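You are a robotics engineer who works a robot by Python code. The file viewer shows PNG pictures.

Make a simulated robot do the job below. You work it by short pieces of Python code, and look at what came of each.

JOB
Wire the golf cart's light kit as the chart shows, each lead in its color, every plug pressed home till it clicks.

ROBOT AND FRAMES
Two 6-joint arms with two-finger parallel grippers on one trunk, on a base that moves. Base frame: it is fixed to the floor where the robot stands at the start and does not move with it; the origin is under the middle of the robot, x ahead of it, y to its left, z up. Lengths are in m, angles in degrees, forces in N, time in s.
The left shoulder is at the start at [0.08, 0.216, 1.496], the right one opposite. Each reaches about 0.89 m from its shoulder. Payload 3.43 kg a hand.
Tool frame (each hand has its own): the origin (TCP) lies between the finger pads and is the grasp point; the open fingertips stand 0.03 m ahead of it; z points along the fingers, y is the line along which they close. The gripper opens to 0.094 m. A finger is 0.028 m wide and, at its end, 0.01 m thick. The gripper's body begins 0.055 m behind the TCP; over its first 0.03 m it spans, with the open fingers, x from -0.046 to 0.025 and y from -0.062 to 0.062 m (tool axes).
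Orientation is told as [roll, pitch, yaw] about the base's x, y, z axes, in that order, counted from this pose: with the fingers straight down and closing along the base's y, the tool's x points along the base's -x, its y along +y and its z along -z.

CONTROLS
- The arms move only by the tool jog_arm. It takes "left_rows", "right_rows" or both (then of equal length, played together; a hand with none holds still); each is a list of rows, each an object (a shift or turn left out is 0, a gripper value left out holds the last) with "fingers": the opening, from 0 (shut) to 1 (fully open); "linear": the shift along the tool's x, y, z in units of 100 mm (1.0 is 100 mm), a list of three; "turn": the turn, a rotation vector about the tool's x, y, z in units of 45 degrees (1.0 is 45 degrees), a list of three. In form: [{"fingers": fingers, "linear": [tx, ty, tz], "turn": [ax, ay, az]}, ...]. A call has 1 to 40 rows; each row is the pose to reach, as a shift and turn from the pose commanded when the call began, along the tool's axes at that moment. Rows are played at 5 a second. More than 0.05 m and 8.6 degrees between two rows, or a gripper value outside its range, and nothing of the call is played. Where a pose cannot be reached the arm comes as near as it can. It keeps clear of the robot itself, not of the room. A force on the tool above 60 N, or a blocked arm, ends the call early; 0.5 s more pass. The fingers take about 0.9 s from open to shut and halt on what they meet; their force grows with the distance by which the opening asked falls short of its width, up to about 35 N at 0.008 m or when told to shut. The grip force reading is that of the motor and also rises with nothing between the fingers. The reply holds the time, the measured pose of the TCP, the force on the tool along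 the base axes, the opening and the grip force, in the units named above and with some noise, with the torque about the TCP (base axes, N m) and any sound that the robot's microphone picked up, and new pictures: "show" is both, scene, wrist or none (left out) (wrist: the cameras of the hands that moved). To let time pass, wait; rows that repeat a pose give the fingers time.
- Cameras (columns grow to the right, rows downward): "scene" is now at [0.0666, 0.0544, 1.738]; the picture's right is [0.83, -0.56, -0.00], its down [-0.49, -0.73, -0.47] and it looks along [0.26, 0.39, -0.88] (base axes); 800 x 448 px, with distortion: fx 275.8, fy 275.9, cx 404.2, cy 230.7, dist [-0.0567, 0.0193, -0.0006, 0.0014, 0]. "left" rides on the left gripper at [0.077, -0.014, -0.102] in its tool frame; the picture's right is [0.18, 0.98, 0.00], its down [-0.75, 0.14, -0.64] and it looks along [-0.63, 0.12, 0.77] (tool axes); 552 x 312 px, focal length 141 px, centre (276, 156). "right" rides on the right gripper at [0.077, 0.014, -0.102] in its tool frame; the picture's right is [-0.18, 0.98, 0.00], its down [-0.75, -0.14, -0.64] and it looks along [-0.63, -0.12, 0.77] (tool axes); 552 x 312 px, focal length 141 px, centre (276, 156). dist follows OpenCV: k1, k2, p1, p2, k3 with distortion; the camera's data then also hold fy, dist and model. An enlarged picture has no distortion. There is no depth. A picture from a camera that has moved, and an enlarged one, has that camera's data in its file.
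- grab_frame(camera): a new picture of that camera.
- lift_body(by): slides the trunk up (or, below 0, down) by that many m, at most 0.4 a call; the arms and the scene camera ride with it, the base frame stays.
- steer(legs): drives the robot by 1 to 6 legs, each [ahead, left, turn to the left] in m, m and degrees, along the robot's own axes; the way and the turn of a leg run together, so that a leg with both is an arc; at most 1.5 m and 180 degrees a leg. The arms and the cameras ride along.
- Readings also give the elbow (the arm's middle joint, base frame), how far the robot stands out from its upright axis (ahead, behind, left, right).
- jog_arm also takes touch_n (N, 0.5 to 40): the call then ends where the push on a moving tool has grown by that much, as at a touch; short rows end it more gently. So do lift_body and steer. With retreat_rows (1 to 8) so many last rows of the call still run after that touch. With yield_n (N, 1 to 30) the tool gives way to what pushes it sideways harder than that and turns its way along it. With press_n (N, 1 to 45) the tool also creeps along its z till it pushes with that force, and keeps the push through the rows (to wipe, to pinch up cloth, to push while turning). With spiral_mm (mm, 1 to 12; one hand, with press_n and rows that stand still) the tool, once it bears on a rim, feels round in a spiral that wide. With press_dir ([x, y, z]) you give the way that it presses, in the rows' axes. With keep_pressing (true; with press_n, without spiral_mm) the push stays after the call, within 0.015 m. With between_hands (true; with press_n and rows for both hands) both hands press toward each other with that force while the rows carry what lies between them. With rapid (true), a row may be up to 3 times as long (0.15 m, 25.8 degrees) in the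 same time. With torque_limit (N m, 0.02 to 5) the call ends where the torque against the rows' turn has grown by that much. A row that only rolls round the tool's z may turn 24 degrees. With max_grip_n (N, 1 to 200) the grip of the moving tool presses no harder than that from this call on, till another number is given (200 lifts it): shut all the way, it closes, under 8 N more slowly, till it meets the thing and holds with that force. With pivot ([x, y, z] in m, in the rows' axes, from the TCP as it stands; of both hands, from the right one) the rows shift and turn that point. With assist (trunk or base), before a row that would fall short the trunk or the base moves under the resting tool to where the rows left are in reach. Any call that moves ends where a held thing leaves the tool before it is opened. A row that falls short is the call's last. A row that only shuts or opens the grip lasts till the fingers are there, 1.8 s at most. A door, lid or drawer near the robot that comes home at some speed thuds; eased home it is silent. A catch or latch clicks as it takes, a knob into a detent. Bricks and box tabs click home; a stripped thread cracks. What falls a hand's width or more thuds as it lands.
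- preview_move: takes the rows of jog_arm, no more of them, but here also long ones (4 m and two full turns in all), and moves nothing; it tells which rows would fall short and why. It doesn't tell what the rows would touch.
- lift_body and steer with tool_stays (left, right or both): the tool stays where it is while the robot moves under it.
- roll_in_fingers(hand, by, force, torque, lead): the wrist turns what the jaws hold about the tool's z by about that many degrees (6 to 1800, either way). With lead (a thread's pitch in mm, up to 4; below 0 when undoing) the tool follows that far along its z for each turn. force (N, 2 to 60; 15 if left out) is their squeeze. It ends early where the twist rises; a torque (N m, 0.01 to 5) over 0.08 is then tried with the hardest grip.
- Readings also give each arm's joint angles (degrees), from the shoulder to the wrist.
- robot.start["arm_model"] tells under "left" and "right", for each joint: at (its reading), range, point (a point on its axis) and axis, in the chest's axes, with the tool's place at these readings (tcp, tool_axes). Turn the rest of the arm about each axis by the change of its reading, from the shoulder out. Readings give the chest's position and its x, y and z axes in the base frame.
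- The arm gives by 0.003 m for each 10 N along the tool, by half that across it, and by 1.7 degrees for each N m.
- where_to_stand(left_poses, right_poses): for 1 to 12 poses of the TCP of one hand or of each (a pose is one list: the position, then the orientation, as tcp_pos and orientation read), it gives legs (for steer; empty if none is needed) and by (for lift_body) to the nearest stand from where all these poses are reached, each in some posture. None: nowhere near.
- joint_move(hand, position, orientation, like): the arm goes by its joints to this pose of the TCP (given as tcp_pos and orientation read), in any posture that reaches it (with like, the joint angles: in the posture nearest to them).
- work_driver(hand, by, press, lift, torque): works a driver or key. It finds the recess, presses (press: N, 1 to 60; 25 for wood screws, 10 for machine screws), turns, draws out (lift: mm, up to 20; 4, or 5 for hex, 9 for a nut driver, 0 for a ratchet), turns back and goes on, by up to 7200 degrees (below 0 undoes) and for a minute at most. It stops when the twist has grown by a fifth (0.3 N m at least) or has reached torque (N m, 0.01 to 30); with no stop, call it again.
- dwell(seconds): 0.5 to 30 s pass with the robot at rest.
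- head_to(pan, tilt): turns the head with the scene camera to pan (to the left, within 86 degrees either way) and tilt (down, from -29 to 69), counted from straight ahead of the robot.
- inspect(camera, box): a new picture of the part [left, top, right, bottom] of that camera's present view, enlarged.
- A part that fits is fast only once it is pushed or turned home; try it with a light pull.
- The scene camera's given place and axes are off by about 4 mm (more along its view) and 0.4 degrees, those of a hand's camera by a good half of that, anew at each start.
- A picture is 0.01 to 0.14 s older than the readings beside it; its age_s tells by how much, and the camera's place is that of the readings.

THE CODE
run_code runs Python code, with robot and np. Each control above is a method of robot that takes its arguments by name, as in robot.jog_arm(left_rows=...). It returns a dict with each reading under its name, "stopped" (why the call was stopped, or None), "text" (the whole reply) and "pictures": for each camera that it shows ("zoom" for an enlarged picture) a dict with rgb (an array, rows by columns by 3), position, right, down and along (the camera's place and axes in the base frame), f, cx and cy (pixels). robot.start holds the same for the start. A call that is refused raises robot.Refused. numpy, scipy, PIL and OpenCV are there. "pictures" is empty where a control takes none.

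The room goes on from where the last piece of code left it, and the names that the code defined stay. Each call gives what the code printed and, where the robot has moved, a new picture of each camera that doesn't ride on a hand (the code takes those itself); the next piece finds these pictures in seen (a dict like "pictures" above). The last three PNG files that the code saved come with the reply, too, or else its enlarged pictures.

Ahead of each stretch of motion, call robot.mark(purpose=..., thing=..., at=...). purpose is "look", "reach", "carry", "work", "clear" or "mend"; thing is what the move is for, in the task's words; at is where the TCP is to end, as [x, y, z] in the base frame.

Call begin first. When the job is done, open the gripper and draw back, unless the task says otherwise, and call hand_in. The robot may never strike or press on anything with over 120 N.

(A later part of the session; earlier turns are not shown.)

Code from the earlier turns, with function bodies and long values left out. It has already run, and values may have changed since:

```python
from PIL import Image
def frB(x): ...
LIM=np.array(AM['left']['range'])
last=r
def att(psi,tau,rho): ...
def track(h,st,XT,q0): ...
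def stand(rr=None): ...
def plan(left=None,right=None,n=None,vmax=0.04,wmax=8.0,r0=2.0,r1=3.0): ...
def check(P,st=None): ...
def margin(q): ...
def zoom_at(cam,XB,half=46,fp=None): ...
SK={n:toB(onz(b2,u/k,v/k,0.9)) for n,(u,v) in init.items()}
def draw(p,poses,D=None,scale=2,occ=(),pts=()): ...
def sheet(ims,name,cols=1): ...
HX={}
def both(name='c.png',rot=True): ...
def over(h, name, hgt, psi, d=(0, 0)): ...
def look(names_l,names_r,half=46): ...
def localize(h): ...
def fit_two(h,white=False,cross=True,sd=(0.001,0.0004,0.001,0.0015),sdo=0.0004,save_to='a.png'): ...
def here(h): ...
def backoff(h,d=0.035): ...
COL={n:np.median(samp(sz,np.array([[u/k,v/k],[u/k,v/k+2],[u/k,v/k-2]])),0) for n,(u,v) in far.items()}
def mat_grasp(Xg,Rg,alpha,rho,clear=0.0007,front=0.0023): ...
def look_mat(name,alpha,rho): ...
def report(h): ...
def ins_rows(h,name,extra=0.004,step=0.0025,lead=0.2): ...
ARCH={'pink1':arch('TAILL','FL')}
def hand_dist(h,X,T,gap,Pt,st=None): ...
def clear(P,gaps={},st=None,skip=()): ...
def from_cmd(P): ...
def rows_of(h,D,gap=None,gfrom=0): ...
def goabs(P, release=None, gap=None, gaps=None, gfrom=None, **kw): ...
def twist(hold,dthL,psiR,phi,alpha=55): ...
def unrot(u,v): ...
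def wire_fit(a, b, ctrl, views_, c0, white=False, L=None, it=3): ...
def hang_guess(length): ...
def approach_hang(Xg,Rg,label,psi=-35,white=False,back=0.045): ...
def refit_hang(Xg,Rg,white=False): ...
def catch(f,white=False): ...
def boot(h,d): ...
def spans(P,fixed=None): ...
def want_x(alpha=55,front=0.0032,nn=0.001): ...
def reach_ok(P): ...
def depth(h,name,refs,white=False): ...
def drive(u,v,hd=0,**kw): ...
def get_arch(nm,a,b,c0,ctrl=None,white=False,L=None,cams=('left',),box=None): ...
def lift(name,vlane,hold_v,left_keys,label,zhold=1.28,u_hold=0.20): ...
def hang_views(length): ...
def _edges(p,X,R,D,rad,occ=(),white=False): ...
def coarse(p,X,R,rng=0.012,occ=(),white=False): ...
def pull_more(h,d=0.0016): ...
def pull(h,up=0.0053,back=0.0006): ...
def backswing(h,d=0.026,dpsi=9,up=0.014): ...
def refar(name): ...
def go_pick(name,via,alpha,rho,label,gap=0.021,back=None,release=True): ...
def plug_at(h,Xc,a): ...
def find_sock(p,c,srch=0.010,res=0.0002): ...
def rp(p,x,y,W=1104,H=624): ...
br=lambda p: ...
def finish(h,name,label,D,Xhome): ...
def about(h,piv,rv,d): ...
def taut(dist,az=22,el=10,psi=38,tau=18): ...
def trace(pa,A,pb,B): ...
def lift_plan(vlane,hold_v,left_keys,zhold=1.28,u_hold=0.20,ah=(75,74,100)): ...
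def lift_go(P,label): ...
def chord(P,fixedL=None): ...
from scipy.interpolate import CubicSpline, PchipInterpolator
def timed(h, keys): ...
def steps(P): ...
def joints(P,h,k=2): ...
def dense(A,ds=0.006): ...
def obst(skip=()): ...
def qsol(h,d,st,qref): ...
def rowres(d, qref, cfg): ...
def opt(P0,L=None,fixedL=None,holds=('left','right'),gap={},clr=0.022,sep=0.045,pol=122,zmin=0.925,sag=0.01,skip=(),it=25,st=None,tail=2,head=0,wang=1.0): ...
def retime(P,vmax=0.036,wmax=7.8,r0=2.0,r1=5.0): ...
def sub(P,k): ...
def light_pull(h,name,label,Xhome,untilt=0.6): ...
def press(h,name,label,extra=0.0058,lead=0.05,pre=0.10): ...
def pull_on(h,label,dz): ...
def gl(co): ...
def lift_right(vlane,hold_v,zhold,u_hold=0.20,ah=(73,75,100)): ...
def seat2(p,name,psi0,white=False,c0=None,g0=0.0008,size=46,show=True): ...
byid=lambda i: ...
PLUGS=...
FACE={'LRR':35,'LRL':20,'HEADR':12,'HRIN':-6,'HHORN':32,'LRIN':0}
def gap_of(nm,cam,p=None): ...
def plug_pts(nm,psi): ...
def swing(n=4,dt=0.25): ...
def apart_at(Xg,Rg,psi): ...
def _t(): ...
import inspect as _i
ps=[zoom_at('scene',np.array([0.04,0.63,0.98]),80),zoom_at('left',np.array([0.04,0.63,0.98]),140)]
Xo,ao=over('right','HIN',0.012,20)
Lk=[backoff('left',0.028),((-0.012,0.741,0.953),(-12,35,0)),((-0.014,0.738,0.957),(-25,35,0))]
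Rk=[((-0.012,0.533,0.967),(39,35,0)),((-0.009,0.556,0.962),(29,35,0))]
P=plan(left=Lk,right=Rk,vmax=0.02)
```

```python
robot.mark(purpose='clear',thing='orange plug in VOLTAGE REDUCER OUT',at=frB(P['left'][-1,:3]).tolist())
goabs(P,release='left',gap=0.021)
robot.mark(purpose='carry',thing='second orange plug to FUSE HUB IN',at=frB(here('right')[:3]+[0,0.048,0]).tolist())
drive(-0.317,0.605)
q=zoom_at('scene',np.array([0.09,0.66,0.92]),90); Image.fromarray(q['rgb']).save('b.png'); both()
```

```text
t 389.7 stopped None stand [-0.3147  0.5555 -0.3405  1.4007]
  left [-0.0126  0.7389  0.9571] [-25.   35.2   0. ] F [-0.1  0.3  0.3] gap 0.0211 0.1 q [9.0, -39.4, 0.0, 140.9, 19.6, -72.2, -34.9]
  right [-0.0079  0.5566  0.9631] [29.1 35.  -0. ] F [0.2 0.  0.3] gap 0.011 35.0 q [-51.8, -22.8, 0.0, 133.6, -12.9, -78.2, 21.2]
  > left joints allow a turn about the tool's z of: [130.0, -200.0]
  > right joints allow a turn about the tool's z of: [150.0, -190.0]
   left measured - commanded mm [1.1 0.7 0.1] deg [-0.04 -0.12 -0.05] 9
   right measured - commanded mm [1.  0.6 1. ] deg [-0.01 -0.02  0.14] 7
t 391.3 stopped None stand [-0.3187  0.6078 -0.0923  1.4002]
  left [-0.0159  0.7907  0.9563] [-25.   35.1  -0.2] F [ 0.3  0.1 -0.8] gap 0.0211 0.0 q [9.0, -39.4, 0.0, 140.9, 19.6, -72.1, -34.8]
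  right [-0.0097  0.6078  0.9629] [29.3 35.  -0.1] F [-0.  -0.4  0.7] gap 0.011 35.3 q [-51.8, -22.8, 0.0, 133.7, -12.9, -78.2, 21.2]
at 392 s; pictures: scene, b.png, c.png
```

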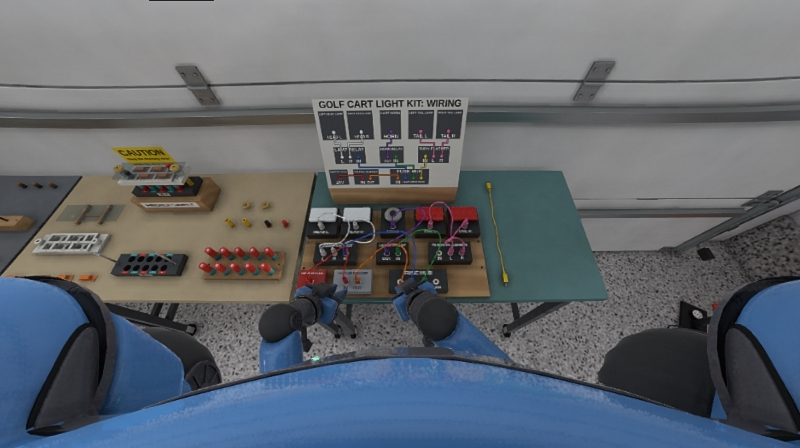

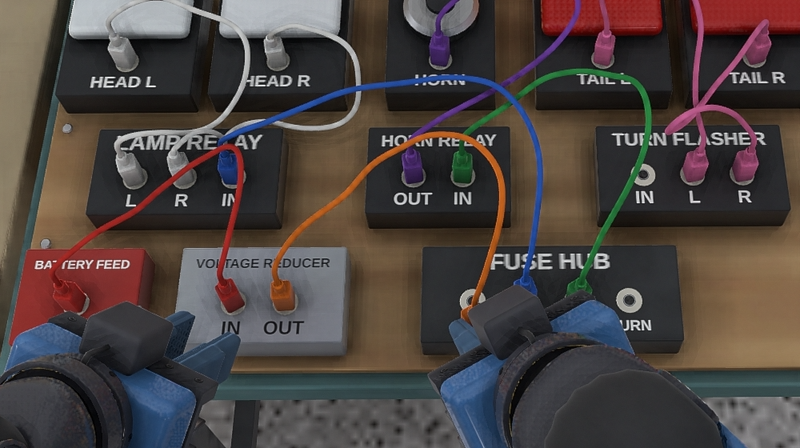

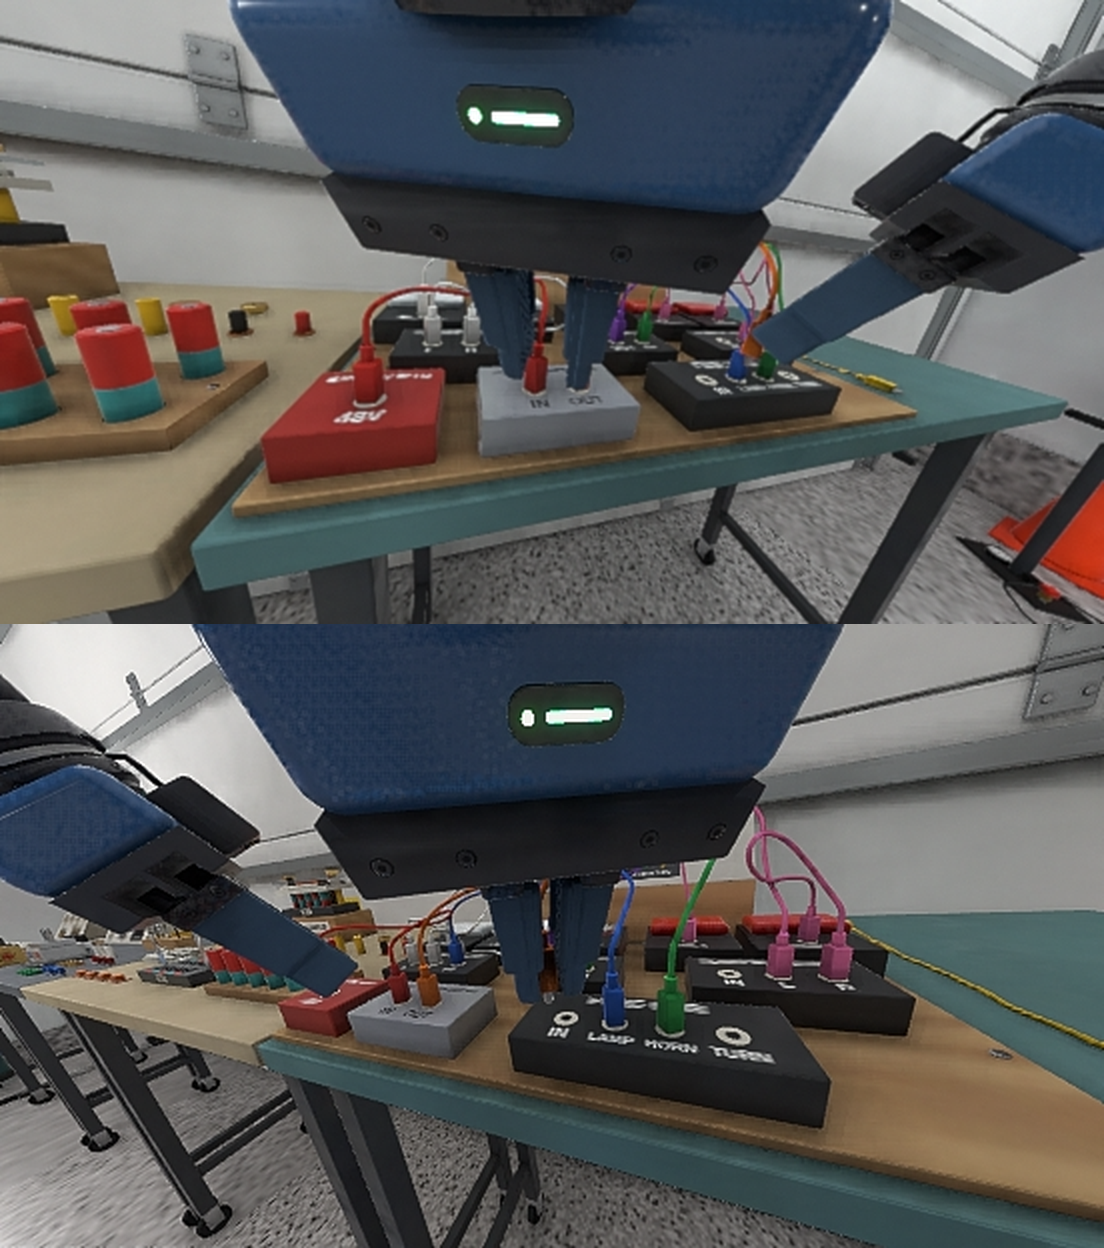

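```python
look(['HIN'],['HIN','HTURN','FIN']); localize('left'); localize('right')
HX['right'],_=fit_two('right',sd=(0.0008,0.0003,0.0008,0.001),save_to='a.png'); report('right')
Xo,ao=over('right','HIN',0.010,20); print(Xo,ao)
P=plan(right=[((Xo[0]-0.010,Xo[1]-0.001,Xo[2]+0.009),(22.5,35,0)),(Xo,ao)],vmax=0.014); check(P); joints(P,'right',1); clear(P); steps(P)
```

```text
left 499 [('FIN', [0.7, 1.8], 0.91), ('HIN', [-0.0, 2.9], 0.94)]
right 500 [('HIN', [0.9, 3.0], 0.94)]
right 501 [('HTURN', [1.4, 2.6], 0.94)]
right 502 [('FIN', [2.2, 2.3], 0.93)]
left located: shift mm [-0.77 -1.65  0.4 ] turn 0.02 n 2 rms 0.41
right located: shift mm [-0.23 -2.77 -0.61] turn 0.02 n 3 rms 0.45
right in hand [-7.64 -0.02 33.33 57.61  0.51  0.03] n 48 81 rms 0.6
right plug front clear of fingertips mm 3.92 tip edge middle at n 8.24
[0.0194 0.6108 0.9453] [20.     32.3869  0.    ]
right 5 rows; margin 13.9 max step 3.1 end [-49. -17.   0. 127. -15. -82.  28.]
[[-51 -22   0 133 -14 -79  22]
 [-51 -21   0 131 -15 -79  26]
 [-51 -19   0 129 -16 -79  28]
 [-50 -18   0 128 -16 -81  28]
 [-49 -17   0 127 -15 -82  28]]
   right to blue 10 mm fingers row 4 | end 10 fingers
   right to plugs 11 mm tips row 4 | end 11 tips
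   hands apart 88 mm body row 1
   right path 0.035 steps mm [4, 10, 11, 7, 3] deg [2, 3, 3, 2, 1]
at 392 s; pictures: a.png
```

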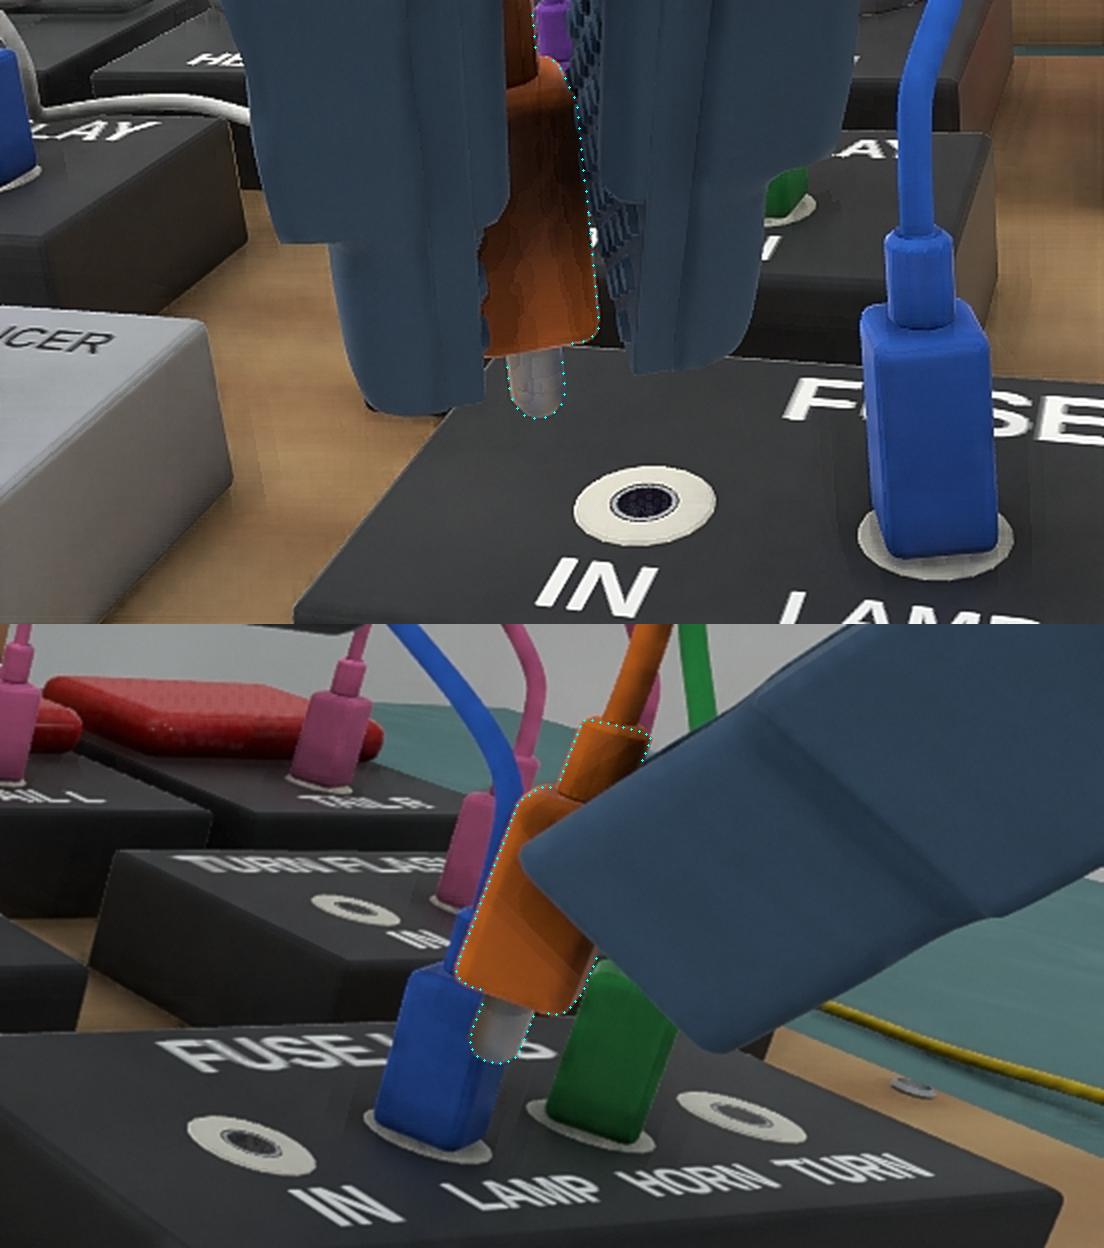

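```python
HX['right'],_=fit_two('right',sd=(0.0006,0.0003,0.0006,0.0008),save_to=None)
Xo,ao=over('right','HIN',0.010,20,d=(0.0002,0.0025))
P=plan(right=[((Xo[0]-0.010,Xo[1]-0.001,Xo[2]+0.009),(22.5,34,0)),(Xo,ao)],vmax=0.014)
robot.mark(purpose='carry',thing='second orange plug to FUSE HUB IN',at=frB(Xo).tolist()); goabs(P)
look(['HIN'],['HIN','HTURN','FIN']); localize('left'); localize('right')
HX['right'],_=fit_two('right',sd=(0.0006,0.0003,0.0006,0.0008),save_to='a.png'); report('right'); D,Xh=ins_rows('right','HIN')
```

```text
right in hand [-7.69 -0.04 33.44 57.59  0.42  0.07] n 47 81 rms 0.56
t 393.4 stopped None stand [-0.319   0.6053 -0.105   1.4006]
  left [-0.0147  0.7889  0.9565] [-24.8  35.1   0. ] F [-0.2  0.6 -0.4] gap 0.0211 0.0 q [8.9, -39.4, 0.0, 140.9, 19.6, -72.1, -34.8]
  right [0.019  0.6141 0.9475] [20.4 32.7  0.3] F [-0.5 -0.5  0. ] gap 0.011 34.9 q [-50.4, -16.6, 0.0, 127.2, -15.8, -81.9, 28.5]
  > right joints allow a turn about the tool's z of: [140.0, -200.0]
   right measured - commanded mm [-0.3  0.4  1. ] deg [ 0.13 -0.09  0.05] 2
left 507 [('HIN', [1.2, -0.3], 0.94)]
right 508 [('HIN', [0.5, 0.5], 0.93)]
right 509 [('HTURN', [0.6, -0.2], 0.94)]
right 510 [('FIN', [1.4, -0.4], 0.93)]
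left located: shift mm [-0.54 -0.33 -0.3 ] turn 0.02 n 1 rms 0.0
right located: shift mm [ 0.27 -0.24 -0.6 ] turn 0.01 n 3 rms 0.21
right in hand [-7.96 -0.18 34.05 57.86  0.19 -0.18] n 42 63 rms 0.53
right plug front clear of fingertips mm 4.44 tip edge middle at n 8.9
tip over socket mm [ 0.74  3.47 11.28] axis [ 0.007  0.006 -1.   ]
at 393 s; pictures: scene, a.png
```

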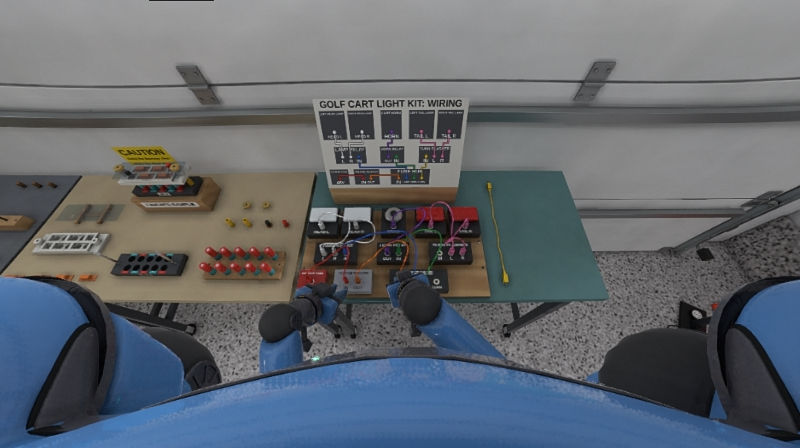

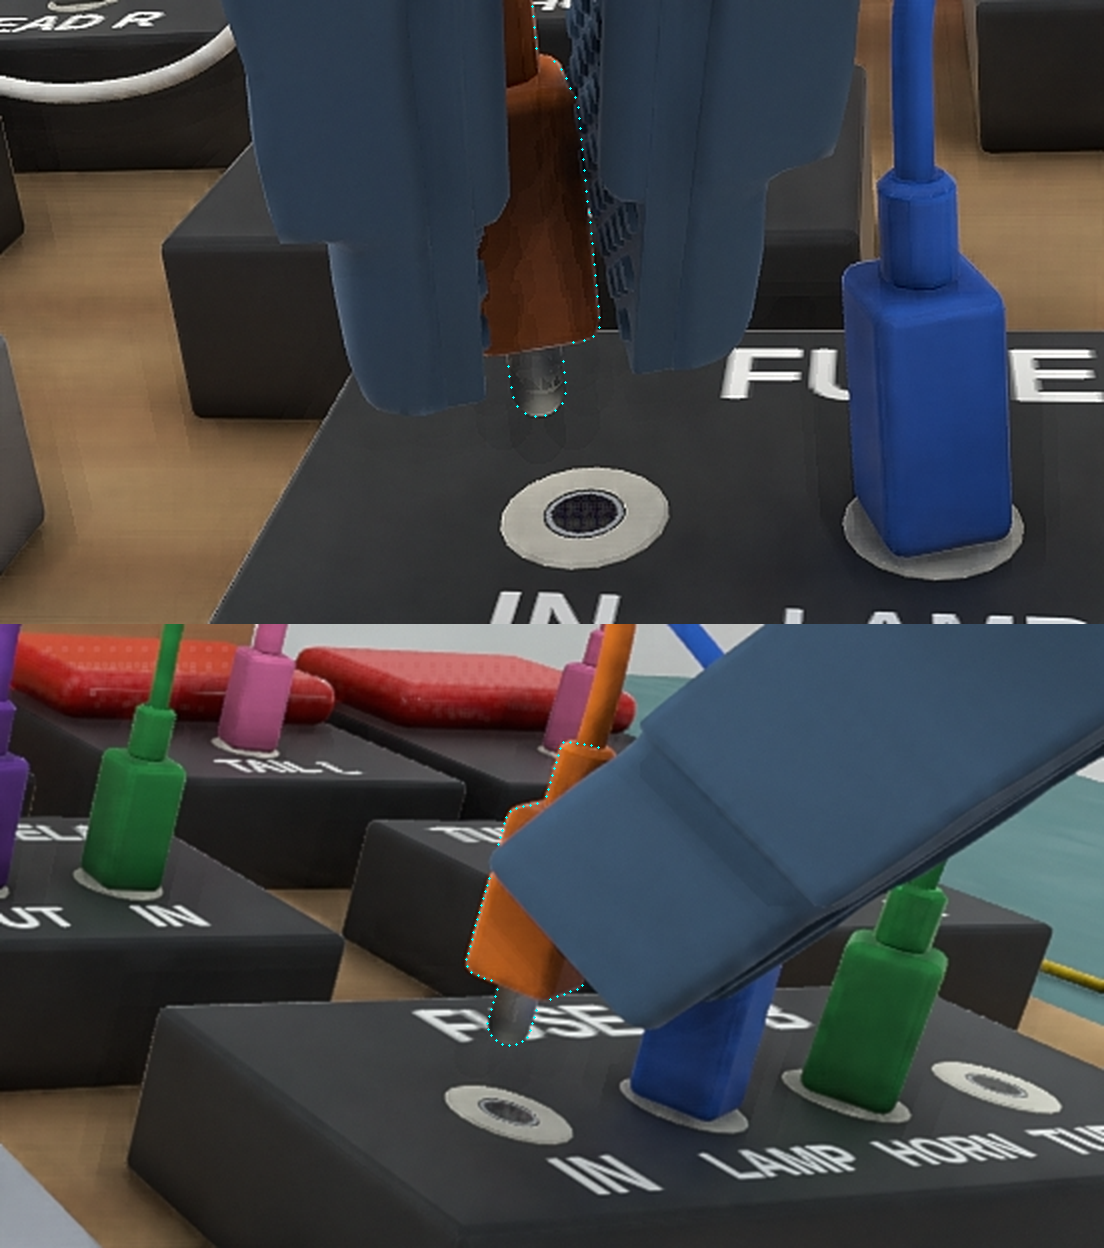

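```python
for i in range(2):
    look(['HIN','HTURN','FIN'],['HIN','HTURN','FIN']); localize('left'); localize('right')
    HX['right'],_=fit_two('right',sd=(0.0006,0.0003,0.0006,0.0008),save_to=None); D,Xh=ins_rows('right','HIN')
x,_=fit_two('right',cross=False,sd=(0.001,0.0003,0.001,0.001),save_to=None)
```

```text
left 513 [('HIN', [1.2, -0.3], 0.94)]
left 514 [('HTURN', [1.1, -0.1], 0.92)]
left 515 [('HIN', [1.2, -0.3], 0.94), ('HTURN', [1.1, -0.1], 0.92)]
right 516 [('HIN', [0.5, 0.5], 0.93)]
right 517 [('HTURN', [0.6, -0.2], 0.94)]
right 518 [('FIN', [1.4, -0.4], 0.93)]
left located: shift mm [-0.72 -0.2  -0.23] turn 0.02 n 5 rms 0.14
right located: shift mm [ 0.35 -0.27 -0.65] turn 0.01 n 6 rms 0.14
right in hand [-8.01 -0.18 34.11 57.84  0.02 -0.08] n 42 64 rms 0.51
tip over socket mm [ 0.88  3.46 11.2 ] axis [ 0.007  0.006 -1.   ]
left 521 [('HIN', [1.2, -0.3], 0.94)]
left 522 [('HTURN', [1.1, -0.1], 0.92)]
left 523 [('HIN', [1.2, -0.3], 0.94), ('HTURN', [1.1, -0.1], 0.92)]
right 524 [('HIN', [0.5, 0.5], 0.93)]
right 525 [('HTURN', [0.6, -0.2], 0.94)]
right 526 [('FIN', [1.4, -0.4], 0.93)]
left located: shift mm [-0.79 -0.12 -0.2 ] turn 0.02 n 9 rms 0.12
right located: shift mm [ 0.38 -0.29 -0.67] turn 0.01 n 9 rms 0.11
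right in hand [-8.01 -0.19 34.15 57.92 -0.03 -0.06] n 42 63 rms 0.51
tip over socket mm [ 0.97  3.46 11.15] axis [ 0.008  0.007 -1.   ]
right in hand [-7.98 -0.19 34.09 57.95  0.    0.  ] n 41 0 rms 0.56
at 393 s; pictures: 1651_zoom.png, 1653_zoom.png, 1655_zoom.png
```

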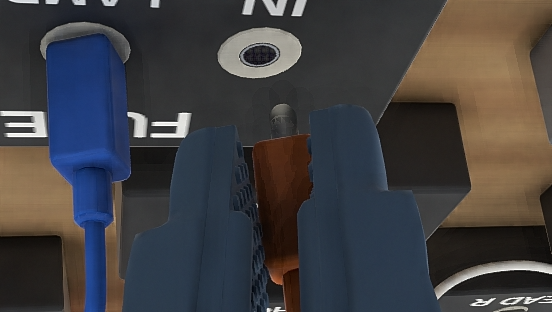

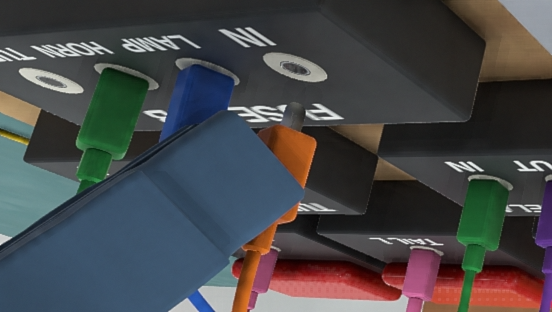

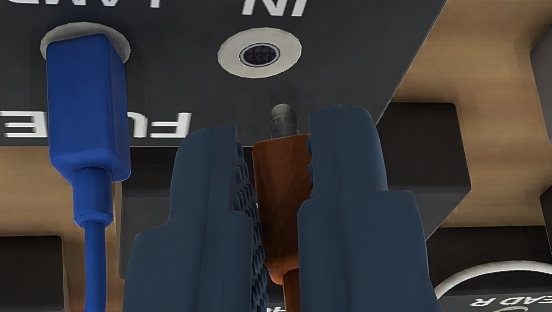

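```python
ok=press('right','HIN','orange plug into FUSE HUB IN',extra=0.0062); print(ok)
depth('right','HIN',['HTURN','FIN'])
```

```text
tip over socket mm [ 0.97  3.46 11.15] axis [ 0.008  0.007 -1.   ]
t 395.8 stopped None stand [-0.3205  0.6052 -0.105   1.4013]
  left [-0.0166  0.789   0.9566] [-24.8  35.2   0.1] F [ 0.3 -0.3 -0.1] gap 0.0211 0.1 q [8.9, -39.4, 0.0, 140.8, 19.6, -72.1, -34.8]
  right [0.018  0.6104 0.9264] [20.4 32.5  0.2] F [-2.1 -0.7 15.8] gap 0.011 35.0 q [-49.8, -17.7, 0.0, 124.2, -15.6, -78.0, 28.9]
  > right joints allow a turn about the tool's z of: [140.0, -200.0]
  > heard: snap
   right measured - commanded mm [-1.4 -0.5  6.6] deg [ 0.63 -1.06  0.18] 3
from home mm [-0.35 -0.63 -0.32]
t 396.7 stopped None stand [-0.3181  0.6055 -0.0977  1.3995]
  left [-0.016   0.7897  0.9565] [-24.8  35.1  -0. ] F [-0.1 -1.1  0.2] gap 0.0211 0.1 q [8.9, -39.4, 0.0, 140.9, 19.6, -72.2, -34.7]
  right [0.0195 0.6103 0.9263] [20.6 32.   0.3] F [0.3 1.4 1.5] gap 0.011 34.6 q [-49.6, -17.6, 0.0, 124.4, -15.1, -78.5, 28.4]
  > right joints allow a turn about the tool's z of: [140.0, -200.0]
   right measured - commanded mm [ 0.5 -0.3 -0.9] deg [0.12 0.15 0.17] 4
after pull, from home mm [ 1.1  -0.73 -0.38]
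True
right located: shift mm [-0.29  0.03 -0.4 ] turn 0.01 n 2 rms 0.26
right in hand [-8.03 -0.09 33.95 58.06  0.    0.  ] n 35 0 rms 0.82
HIN front face over socket mm [ 0.22 -0.17  0.04]
at 397 s; pictures: scene, a.png
```

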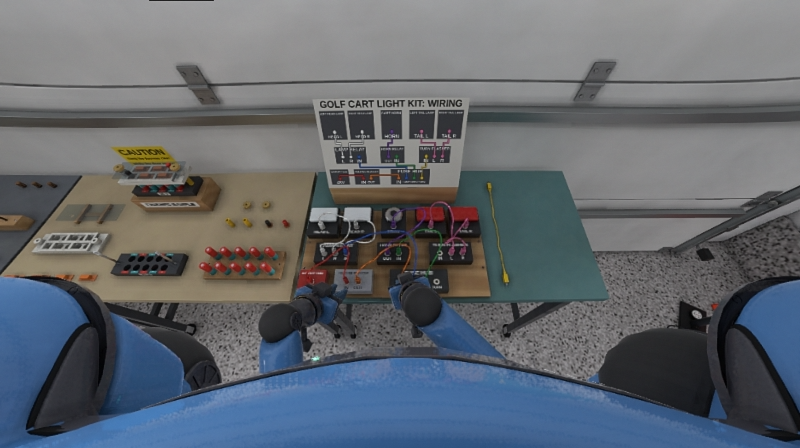

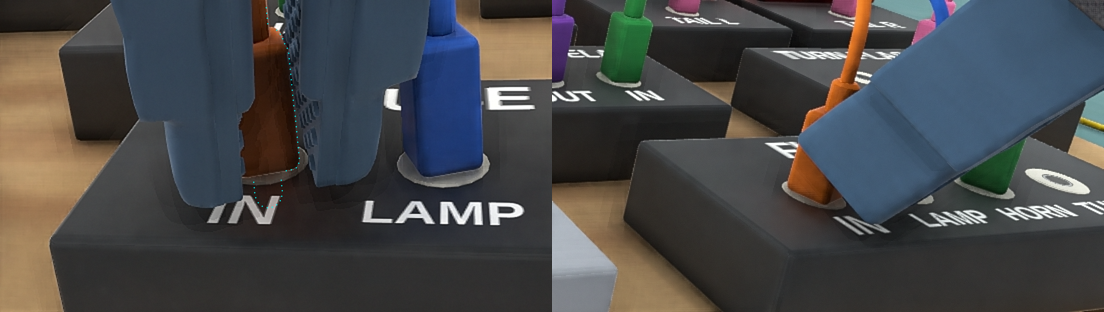

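```python
pull_on('right','orange plug in FUSE HUB IN',0.0017); FACE['HIN']=20; PLUGS['HIN']='orange'; PLUGS['VOUT']='orange'
depth('right','HIN',['HTURN','FIN'])
print(PLUGS,FACE)
ims=[]
for nm,cam in (('HLAMP','right'),('HHORN','right'),('VOUT','right'),('VIN','left'),('BAT','left')):
    im,g=gap_of(nm,cam); ims.append(im); print(nm,cam,g)
sheet(ims,'b.png',2)
```

```text
t 397.2 stopped None stand [-0.317   0.6062 -0.0977  1.4005]
  left [-0.0156  0.7899  0.9562] [-24.9  35.1  -0.1] F [-0.7 -1.1  0.8] gap 0.0211 0.0 q [8.9, -39.4, 0.0, 140.9, 19.6, -72.2, -34.7]
  right [0.0193 0.6102 0.926 ] [20.6 31.8  0.3] F [-0.3  3.2 -3.8] gap 0.011 34.7 q [-49.5, -17.6, 0.0, 124.5, -15.0, -78.8, 28.3]
  > right joints allow a turn about the tool's z of: [140.0, -200.0]
   right measured - commanded mm [ 0.3 -0.3 -2.9] deg [0.04 0.4  0.21] 5
from home [ 0.87 -0.79 -0.66]
right located: shift mm [-0.07  0.18  0.03] turn 0.01 n 2 rms 0.24
right in hand [-7.91 -0.08 33.99 58.02  0.    0.  ] n 35 0 rms 0.82
HIN front face over socket mm [-0.02 -0.15 -0.01]
{'TAILL': 'pink1', 'FL': 'pink1', 'TAILR': 'pink2', 'FR': 'pink2', 'HORN': 'purple', 'HROUT': 'purple', 'HEADL': 'whiteA', 'LRL': 'whiteA', 'HEADR': 'whiteB', 'LRR': 'whiteB', 'HRIN': 'green', 'HHORN': 'green', 'LRIN': 'blue', 'HLAMP': 'blue', 'BAT': 'red', 'VIN': 'red', 'VOUT': 'orange', 'HIN': 'orange', 'FIN': 'yellow', 'HTURN': 'yellow'} {'LRR': 18, 'LRL': 20, 'HEADR': 12, 'HRIN': -6, 'HHORN': 32, 'LRIN': 0, 'HLAMP': 20, 'BAT': -8, 'VIN': 31, 'VOUT': 5, 'HIN': 20}
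HLAMP right gap 0.74 +- 0.07 face 19 side 0.03 tilt [-0.3  0.4] inl 41 / 43 ring shift mm [-0.17 -0.09] px/mm 5.2
HLAMP right 0.0007402350094037827
HHORN right gap 0.49 +- 0.05 face 33 side -0.2 tilt [0.8 0.2] inl 54 / 83 ring shift mm [-0.11 -0.09] px/mm 5.1
HHORN right 0.0004918581302930886
VOUT right gap 0.22 +- 0.05 face 12 side -0.16 tilt [-0.1  0.2] inl 74 / 92 ring shift mm [-0.36 -0.01] px/mm 3.7
VOUT right 0.00021694030044692314
VIN left gap 0.38 +- 0.08 face 37 side -0.1 tilt [-0.2  0.3] inl 68 / 78 ring shift mm [ 0.14 -0.22] px/mm 4.0
VIN left 0.0003805268821421907
BAT left gap 0.61 +- 0.07 face -6 side -0.17 tilt [-0.1  0. ] inl 52 / 70 ring shift mm [ 0.31 -0.34] px/mm 4.0
BAT left 0.0006112345023117882
at 397 s; pictures: scene, a.png, b.png
```

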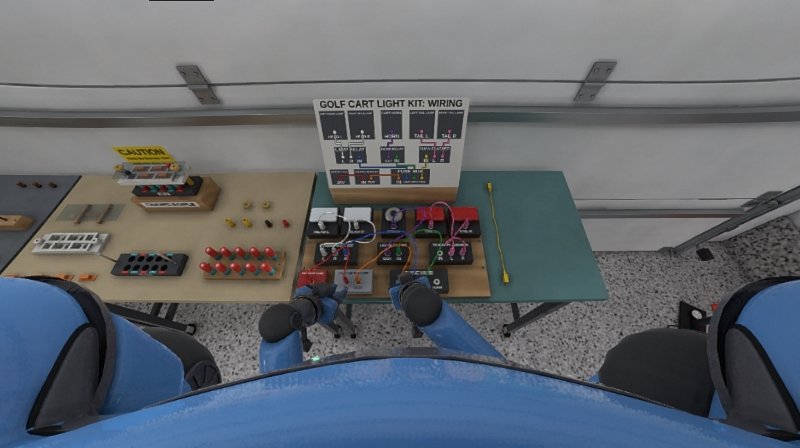

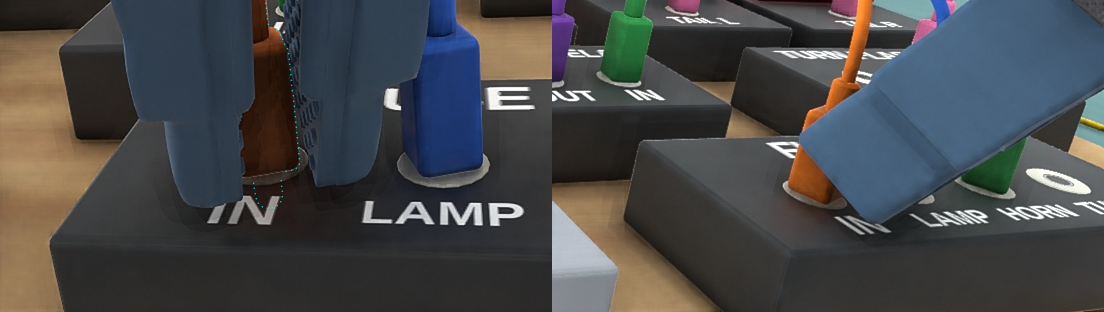

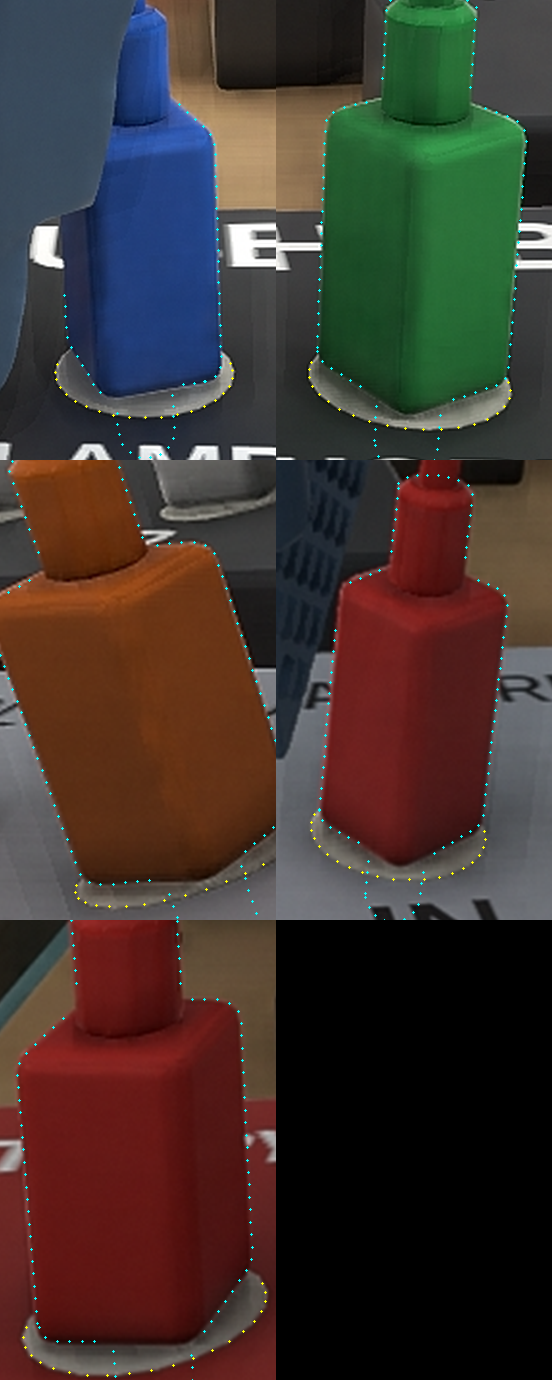

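```python
print(list(ARCH), {k:len(v) for k,v in ARCH.items()})
get_arch('orange','VOUT','HIN',COL['orange'],ctrl=np.array([[0.043,0.738,0.955],[0.055,0.715,0.985],[0.065,0.68,1.01],[0.07,0.64,1.02],[0.06,0.615,1.0],[0.045,0.617,0.96]]),cams=('left','right'))
ps=[zoom_at('scene',np.array([0.12,0.5,0.95]),70),zoom_at('right',np.array([0.12,0.5,0.97]),110),zoom_at('left',np.array([0.1,0.52,0.97]),60)]
A=np.vstack([ARCH[k][::2] for k in ('green','pink1','pink2')])
sheet([draw(p,[],pts=A,scale=800/p['rgb'].shape[1]).rotate(0 if p['cam']=='scene' else 180) for p in ps],'a.png',1)
HXk=dict(HX)
for v0 in (0.445,):
  st=(-0.317,v0,0,1.40)
  for h,S,pss in (('left','FIN',(0,10,20,30)),('right','FIN',(10,20,30,40)),('left','HTURN',(-20,-10,0,10)),('right','HTURN',(20,30,40,50))):
    for psi in pss:
      X,a=over(h,S,-0.012,psi); Q=track(h,st,[(X,att(*a))],last[h+'_joint angles'])
      dd={nm:min(hand_dist(h,X+[0,0,dz],att(*a),0.02,A_,st) for dz in (0,0.025)) for nm,A_ in ARCH.items()}
      print(v0,h,S,psi,np.round(Q[-1]),{k:(round(v[0]*1000),v[1]) for k,v in dd.items() if v[0]<0.02})
```

```text
['pink1', 'pink2', 'purple', 'whiteA', 'whiteB', 'green', 'blue', 'plugs', 'red'] {'pink1': 46, 'pink2': 49, 'purple': 46, 'whiteA': 34, 'whiteB': 23, 'green': 46, 'blue': 46, 'plugs': 108, 'red': 46}
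orange [[0.033, 0.721, 0.955], [0.075, 0.695, 0.964], [0.113, 0.659, 0.955], [0.099, 0.626, 0.939], [0.049, 0.613, 0.952]]
0.445 left FIN 0 [-34. -11.   0. 117. -20. -75.  34.] {'pink1': (5, 'fingers'), 'pink2': (6, 'fingers'), 'green': (-22, 'body'), 'blue': (18, 'body')}
0.445 left FIN 10 [-38.  -9.   0. 115. -26. -81.  47.] {'pink1': (3, 'fingers'), 'pink2': (5, 'fingers'), 'green': (-14, 'body')}
0.445 left FIN 20 [-41.  -6.   0. 112. -31. -87.  57.] {'pink1': (2, 'fingers'), 'pink2': (5, 'fingers'), 'green': (-8, 'body')}
0.445 left FIN 30 [-42.  -2.   0. 108. -34. -93.  67.] {'pink1': (0, 'fingers'), 'pink2': (4, 'fingers'), 'green': (-1, 'body')}
0.445 right FIN 10 [-46.  -1.   0. 108. -19. -81.  35.] {'pink1': (5, 'fingers'), 'pink2': (8, 'fingers'), 'green': (-15, 'body')}
0.445 right FIN 20 [-43.  -3.   0. 110. -12. -78.  22.] {'pink1': (3, 'fingers'), 'pink2': (7, 'fingers'), 'green': (-8, 'body')}
0.445 right FIN 30 [-39.  -4.   0. 111.  -5. -76.   9.] {'pink1': (1, 'fingers'), 'pink2': (7, 'fingers'), 'green': (-1, 'body')}
0.445 right FIN 40 [-35.  -4.   0. 112.   3. -76.  -5.] {'pink1': (-3, 'fingers'), 'pink2': (4, 'fingers'), 'green': (8, 'body')}
0.445 left HTURN -20 [-33. -29.   0. 129.  -8. -65.  14.] {'green': (2, 'fingers'), 'plugs': (-1, 'fingers')}
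0.445 left HTURN -10 [-40. -27.   0. 129. -18. -70.  31.] {'green': (2, 'fingers'), 'plugs': (2, 'fingers')}
0.445 left HTURN 0 [-46. -25.   0. 127. -26. -77.  46.] {'green': (5, 'fingers'), 'plugs': (6, 'fingers')}
0.445 left HTURN 10 [-50. -21.   0. 125. -31. -84.  57.] {'green': (7, 'fingers'), 'plugs': (7, 'tips')}
0.445 right HTURN 20 [-58. -10.   0. 118. -19. -82.  36.] {'green': (15, 'tips'), 'plugs': (8, 'tips')}
0.445 right HTURN 30 [-53. -12.   0. 119. -12. -78.  23.] {'green': (17, 'tips'), 'plugs': (10, 'tips')}
0.445 right HTURN 40 [-49. -13.   0. 120.  -5. -76.   9.] {'green': (20, 'tips'), 'plugs': (13, 'tips')}
0.445 right HTURN 50 [-44. -13.   0. 120.   3. -75.  -6.] {'plugs': (17, 'tips')}
at 397 s; pictures: c.png, a.png
```

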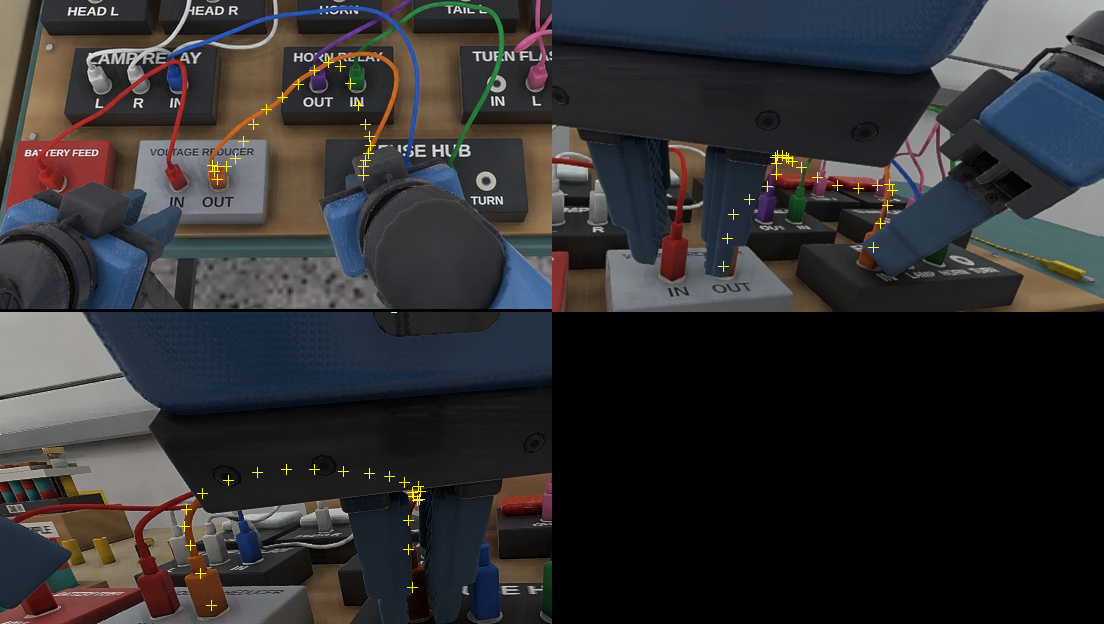

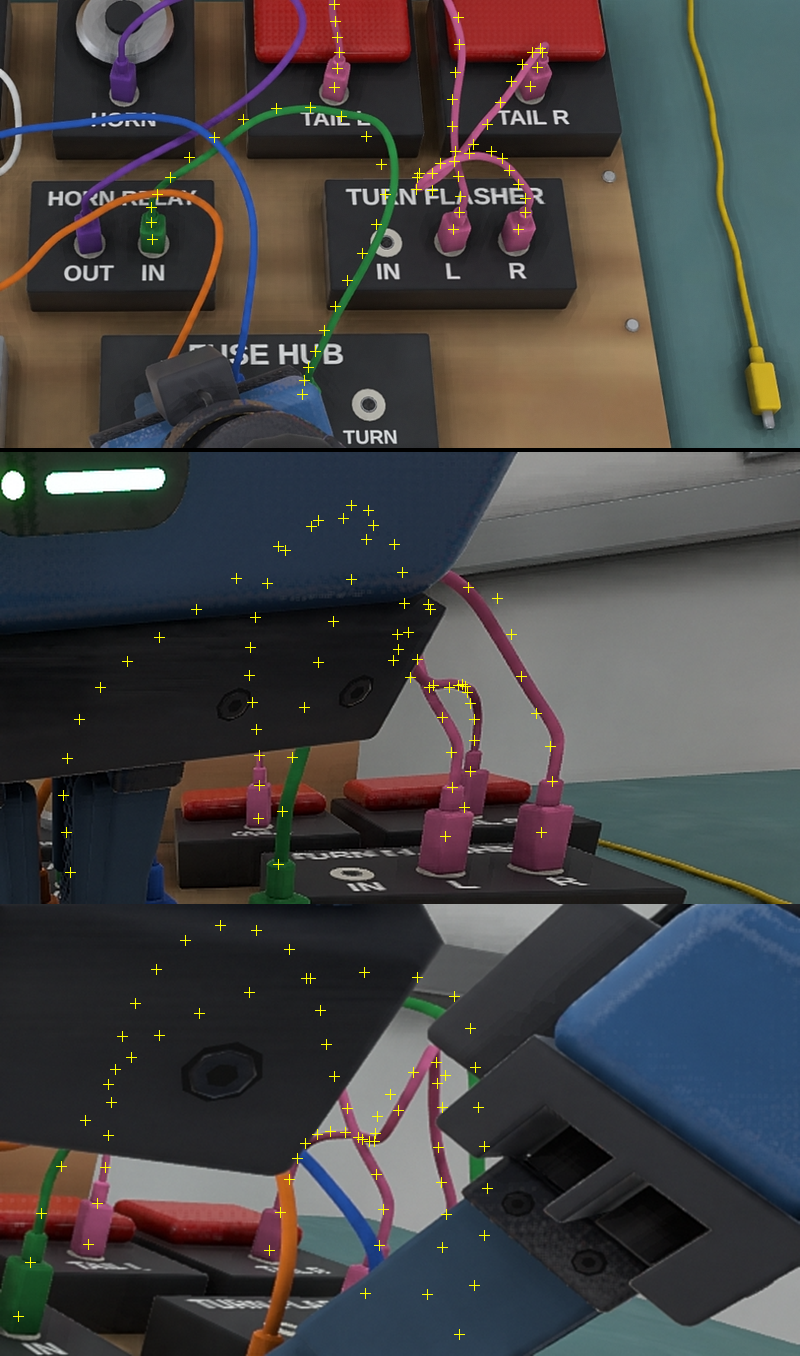

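```python
import linecache,re
ks=sorted([k for k in linecache.cache if re.fullmatch(r'code\d+',k)],key=lambda s:int(s[4:]))
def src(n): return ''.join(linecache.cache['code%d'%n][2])
print(len(ks),ks[-3:])
import textwrap
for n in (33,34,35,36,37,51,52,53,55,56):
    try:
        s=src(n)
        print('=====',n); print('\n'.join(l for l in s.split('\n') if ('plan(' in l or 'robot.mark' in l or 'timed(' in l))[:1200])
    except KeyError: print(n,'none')
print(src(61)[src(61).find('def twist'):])
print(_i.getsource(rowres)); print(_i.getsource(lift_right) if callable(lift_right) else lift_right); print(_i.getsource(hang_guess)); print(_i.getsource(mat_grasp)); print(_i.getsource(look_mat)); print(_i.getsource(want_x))
```

```text
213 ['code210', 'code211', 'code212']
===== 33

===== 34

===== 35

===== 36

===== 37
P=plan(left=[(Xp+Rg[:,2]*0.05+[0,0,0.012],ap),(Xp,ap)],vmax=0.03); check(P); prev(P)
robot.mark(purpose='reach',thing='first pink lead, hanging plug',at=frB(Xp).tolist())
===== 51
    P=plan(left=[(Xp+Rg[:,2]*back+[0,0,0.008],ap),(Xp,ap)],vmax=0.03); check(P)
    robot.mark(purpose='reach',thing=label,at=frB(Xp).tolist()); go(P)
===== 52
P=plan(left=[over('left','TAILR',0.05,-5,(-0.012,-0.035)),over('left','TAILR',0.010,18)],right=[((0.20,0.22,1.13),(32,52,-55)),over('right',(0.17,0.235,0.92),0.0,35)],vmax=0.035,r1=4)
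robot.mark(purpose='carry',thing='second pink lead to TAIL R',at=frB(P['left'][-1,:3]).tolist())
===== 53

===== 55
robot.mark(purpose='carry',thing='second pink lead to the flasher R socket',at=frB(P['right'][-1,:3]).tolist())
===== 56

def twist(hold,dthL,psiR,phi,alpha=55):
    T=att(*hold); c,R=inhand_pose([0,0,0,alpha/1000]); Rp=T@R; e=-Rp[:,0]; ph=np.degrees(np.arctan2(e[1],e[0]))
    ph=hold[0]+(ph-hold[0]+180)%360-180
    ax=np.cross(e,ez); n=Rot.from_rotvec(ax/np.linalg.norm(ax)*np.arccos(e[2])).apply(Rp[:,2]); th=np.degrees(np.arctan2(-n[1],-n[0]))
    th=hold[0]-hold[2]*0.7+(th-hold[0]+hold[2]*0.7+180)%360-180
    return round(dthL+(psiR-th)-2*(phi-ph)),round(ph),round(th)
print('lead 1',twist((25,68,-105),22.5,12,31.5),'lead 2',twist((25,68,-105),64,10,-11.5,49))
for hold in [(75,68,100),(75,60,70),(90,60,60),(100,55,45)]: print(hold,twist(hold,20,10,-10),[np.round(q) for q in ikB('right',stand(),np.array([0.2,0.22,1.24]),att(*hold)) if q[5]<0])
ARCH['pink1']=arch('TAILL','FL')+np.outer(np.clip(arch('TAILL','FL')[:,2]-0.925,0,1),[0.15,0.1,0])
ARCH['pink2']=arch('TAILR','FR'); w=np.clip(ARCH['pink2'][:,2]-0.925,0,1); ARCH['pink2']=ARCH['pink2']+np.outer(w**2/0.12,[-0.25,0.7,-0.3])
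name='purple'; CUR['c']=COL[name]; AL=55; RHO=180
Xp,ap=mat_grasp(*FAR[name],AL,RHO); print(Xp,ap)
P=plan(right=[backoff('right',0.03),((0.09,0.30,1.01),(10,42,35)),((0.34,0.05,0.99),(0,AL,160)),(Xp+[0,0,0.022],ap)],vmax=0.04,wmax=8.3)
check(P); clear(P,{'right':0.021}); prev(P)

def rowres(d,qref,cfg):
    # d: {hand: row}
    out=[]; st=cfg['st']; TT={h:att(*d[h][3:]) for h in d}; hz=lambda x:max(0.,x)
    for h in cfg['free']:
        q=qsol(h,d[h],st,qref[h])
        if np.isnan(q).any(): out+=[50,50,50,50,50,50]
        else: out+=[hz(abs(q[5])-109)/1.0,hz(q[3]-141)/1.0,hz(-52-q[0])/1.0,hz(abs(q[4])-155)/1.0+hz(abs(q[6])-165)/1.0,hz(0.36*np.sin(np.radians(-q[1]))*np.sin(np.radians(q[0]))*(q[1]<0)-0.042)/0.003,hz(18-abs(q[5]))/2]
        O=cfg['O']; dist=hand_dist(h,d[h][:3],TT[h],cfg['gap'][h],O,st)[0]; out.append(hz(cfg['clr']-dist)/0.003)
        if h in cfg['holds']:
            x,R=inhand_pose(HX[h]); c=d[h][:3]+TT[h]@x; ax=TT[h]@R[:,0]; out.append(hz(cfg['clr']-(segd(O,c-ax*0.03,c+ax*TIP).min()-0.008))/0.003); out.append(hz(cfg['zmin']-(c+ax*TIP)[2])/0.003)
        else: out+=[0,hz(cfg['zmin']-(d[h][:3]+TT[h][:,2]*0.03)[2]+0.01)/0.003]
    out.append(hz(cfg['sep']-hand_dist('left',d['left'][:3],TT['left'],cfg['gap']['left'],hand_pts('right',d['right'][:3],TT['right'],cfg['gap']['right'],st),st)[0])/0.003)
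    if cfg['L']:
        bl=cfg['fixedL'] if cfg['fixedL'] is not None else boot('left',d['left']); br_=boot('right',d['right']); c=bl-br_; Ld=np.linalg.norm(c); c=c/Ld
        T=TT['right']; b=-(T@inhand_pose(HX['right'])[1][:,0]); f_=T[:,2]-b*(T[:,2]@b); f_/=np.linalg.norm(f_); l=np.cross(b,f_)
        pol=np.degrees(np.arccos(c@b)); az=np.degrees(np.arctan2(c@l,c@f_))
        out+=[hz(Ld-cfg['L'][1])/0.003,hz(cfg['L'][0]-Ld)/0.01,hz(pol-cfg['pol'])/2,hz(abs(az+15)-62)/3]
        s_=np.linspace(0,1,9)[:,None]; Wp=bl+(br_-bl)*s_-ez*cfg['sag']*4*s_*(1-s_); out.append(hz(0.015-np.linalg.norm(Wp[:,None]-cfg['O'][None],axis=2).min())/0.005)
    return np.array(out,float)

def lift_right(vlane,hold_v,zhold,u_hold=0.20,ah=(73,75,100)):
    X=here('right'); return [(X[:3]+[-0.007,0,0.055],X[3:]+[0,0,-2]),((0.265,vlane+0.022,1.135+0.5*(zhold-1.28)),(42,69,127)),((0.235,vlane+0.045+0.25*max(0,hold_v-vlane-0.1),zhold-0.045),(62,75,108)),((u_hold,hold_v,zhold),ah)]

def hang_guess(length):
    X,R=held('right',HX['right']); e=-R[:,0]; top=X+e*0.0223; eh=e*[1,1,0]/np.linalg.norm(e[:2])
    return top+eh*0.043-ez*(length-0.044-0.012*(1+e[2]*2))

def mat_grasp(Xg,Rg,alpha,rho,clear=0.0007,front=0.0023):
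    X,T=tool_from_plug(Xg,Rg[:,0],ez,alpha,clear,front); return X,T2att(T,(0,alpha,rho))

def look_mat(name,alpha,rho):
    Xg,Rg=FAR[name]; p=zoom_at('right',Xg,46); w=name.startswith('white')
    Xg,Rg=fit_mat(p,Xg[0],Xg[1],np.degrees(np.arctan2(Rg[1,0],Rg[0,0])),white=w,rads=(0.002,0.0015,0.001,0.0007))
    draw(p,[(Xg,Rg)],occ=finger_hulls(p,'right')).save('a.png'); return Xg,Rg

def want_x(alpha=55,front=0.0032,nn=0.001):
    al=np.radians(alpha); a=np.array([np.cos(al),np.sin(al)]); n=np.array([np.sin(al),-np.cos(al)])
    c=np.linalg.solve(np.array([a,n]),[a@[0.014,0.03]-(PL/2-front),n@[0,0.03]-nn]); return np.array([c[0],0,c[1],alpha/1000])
at 397 s; pictures: none, as the robot has not moved
```

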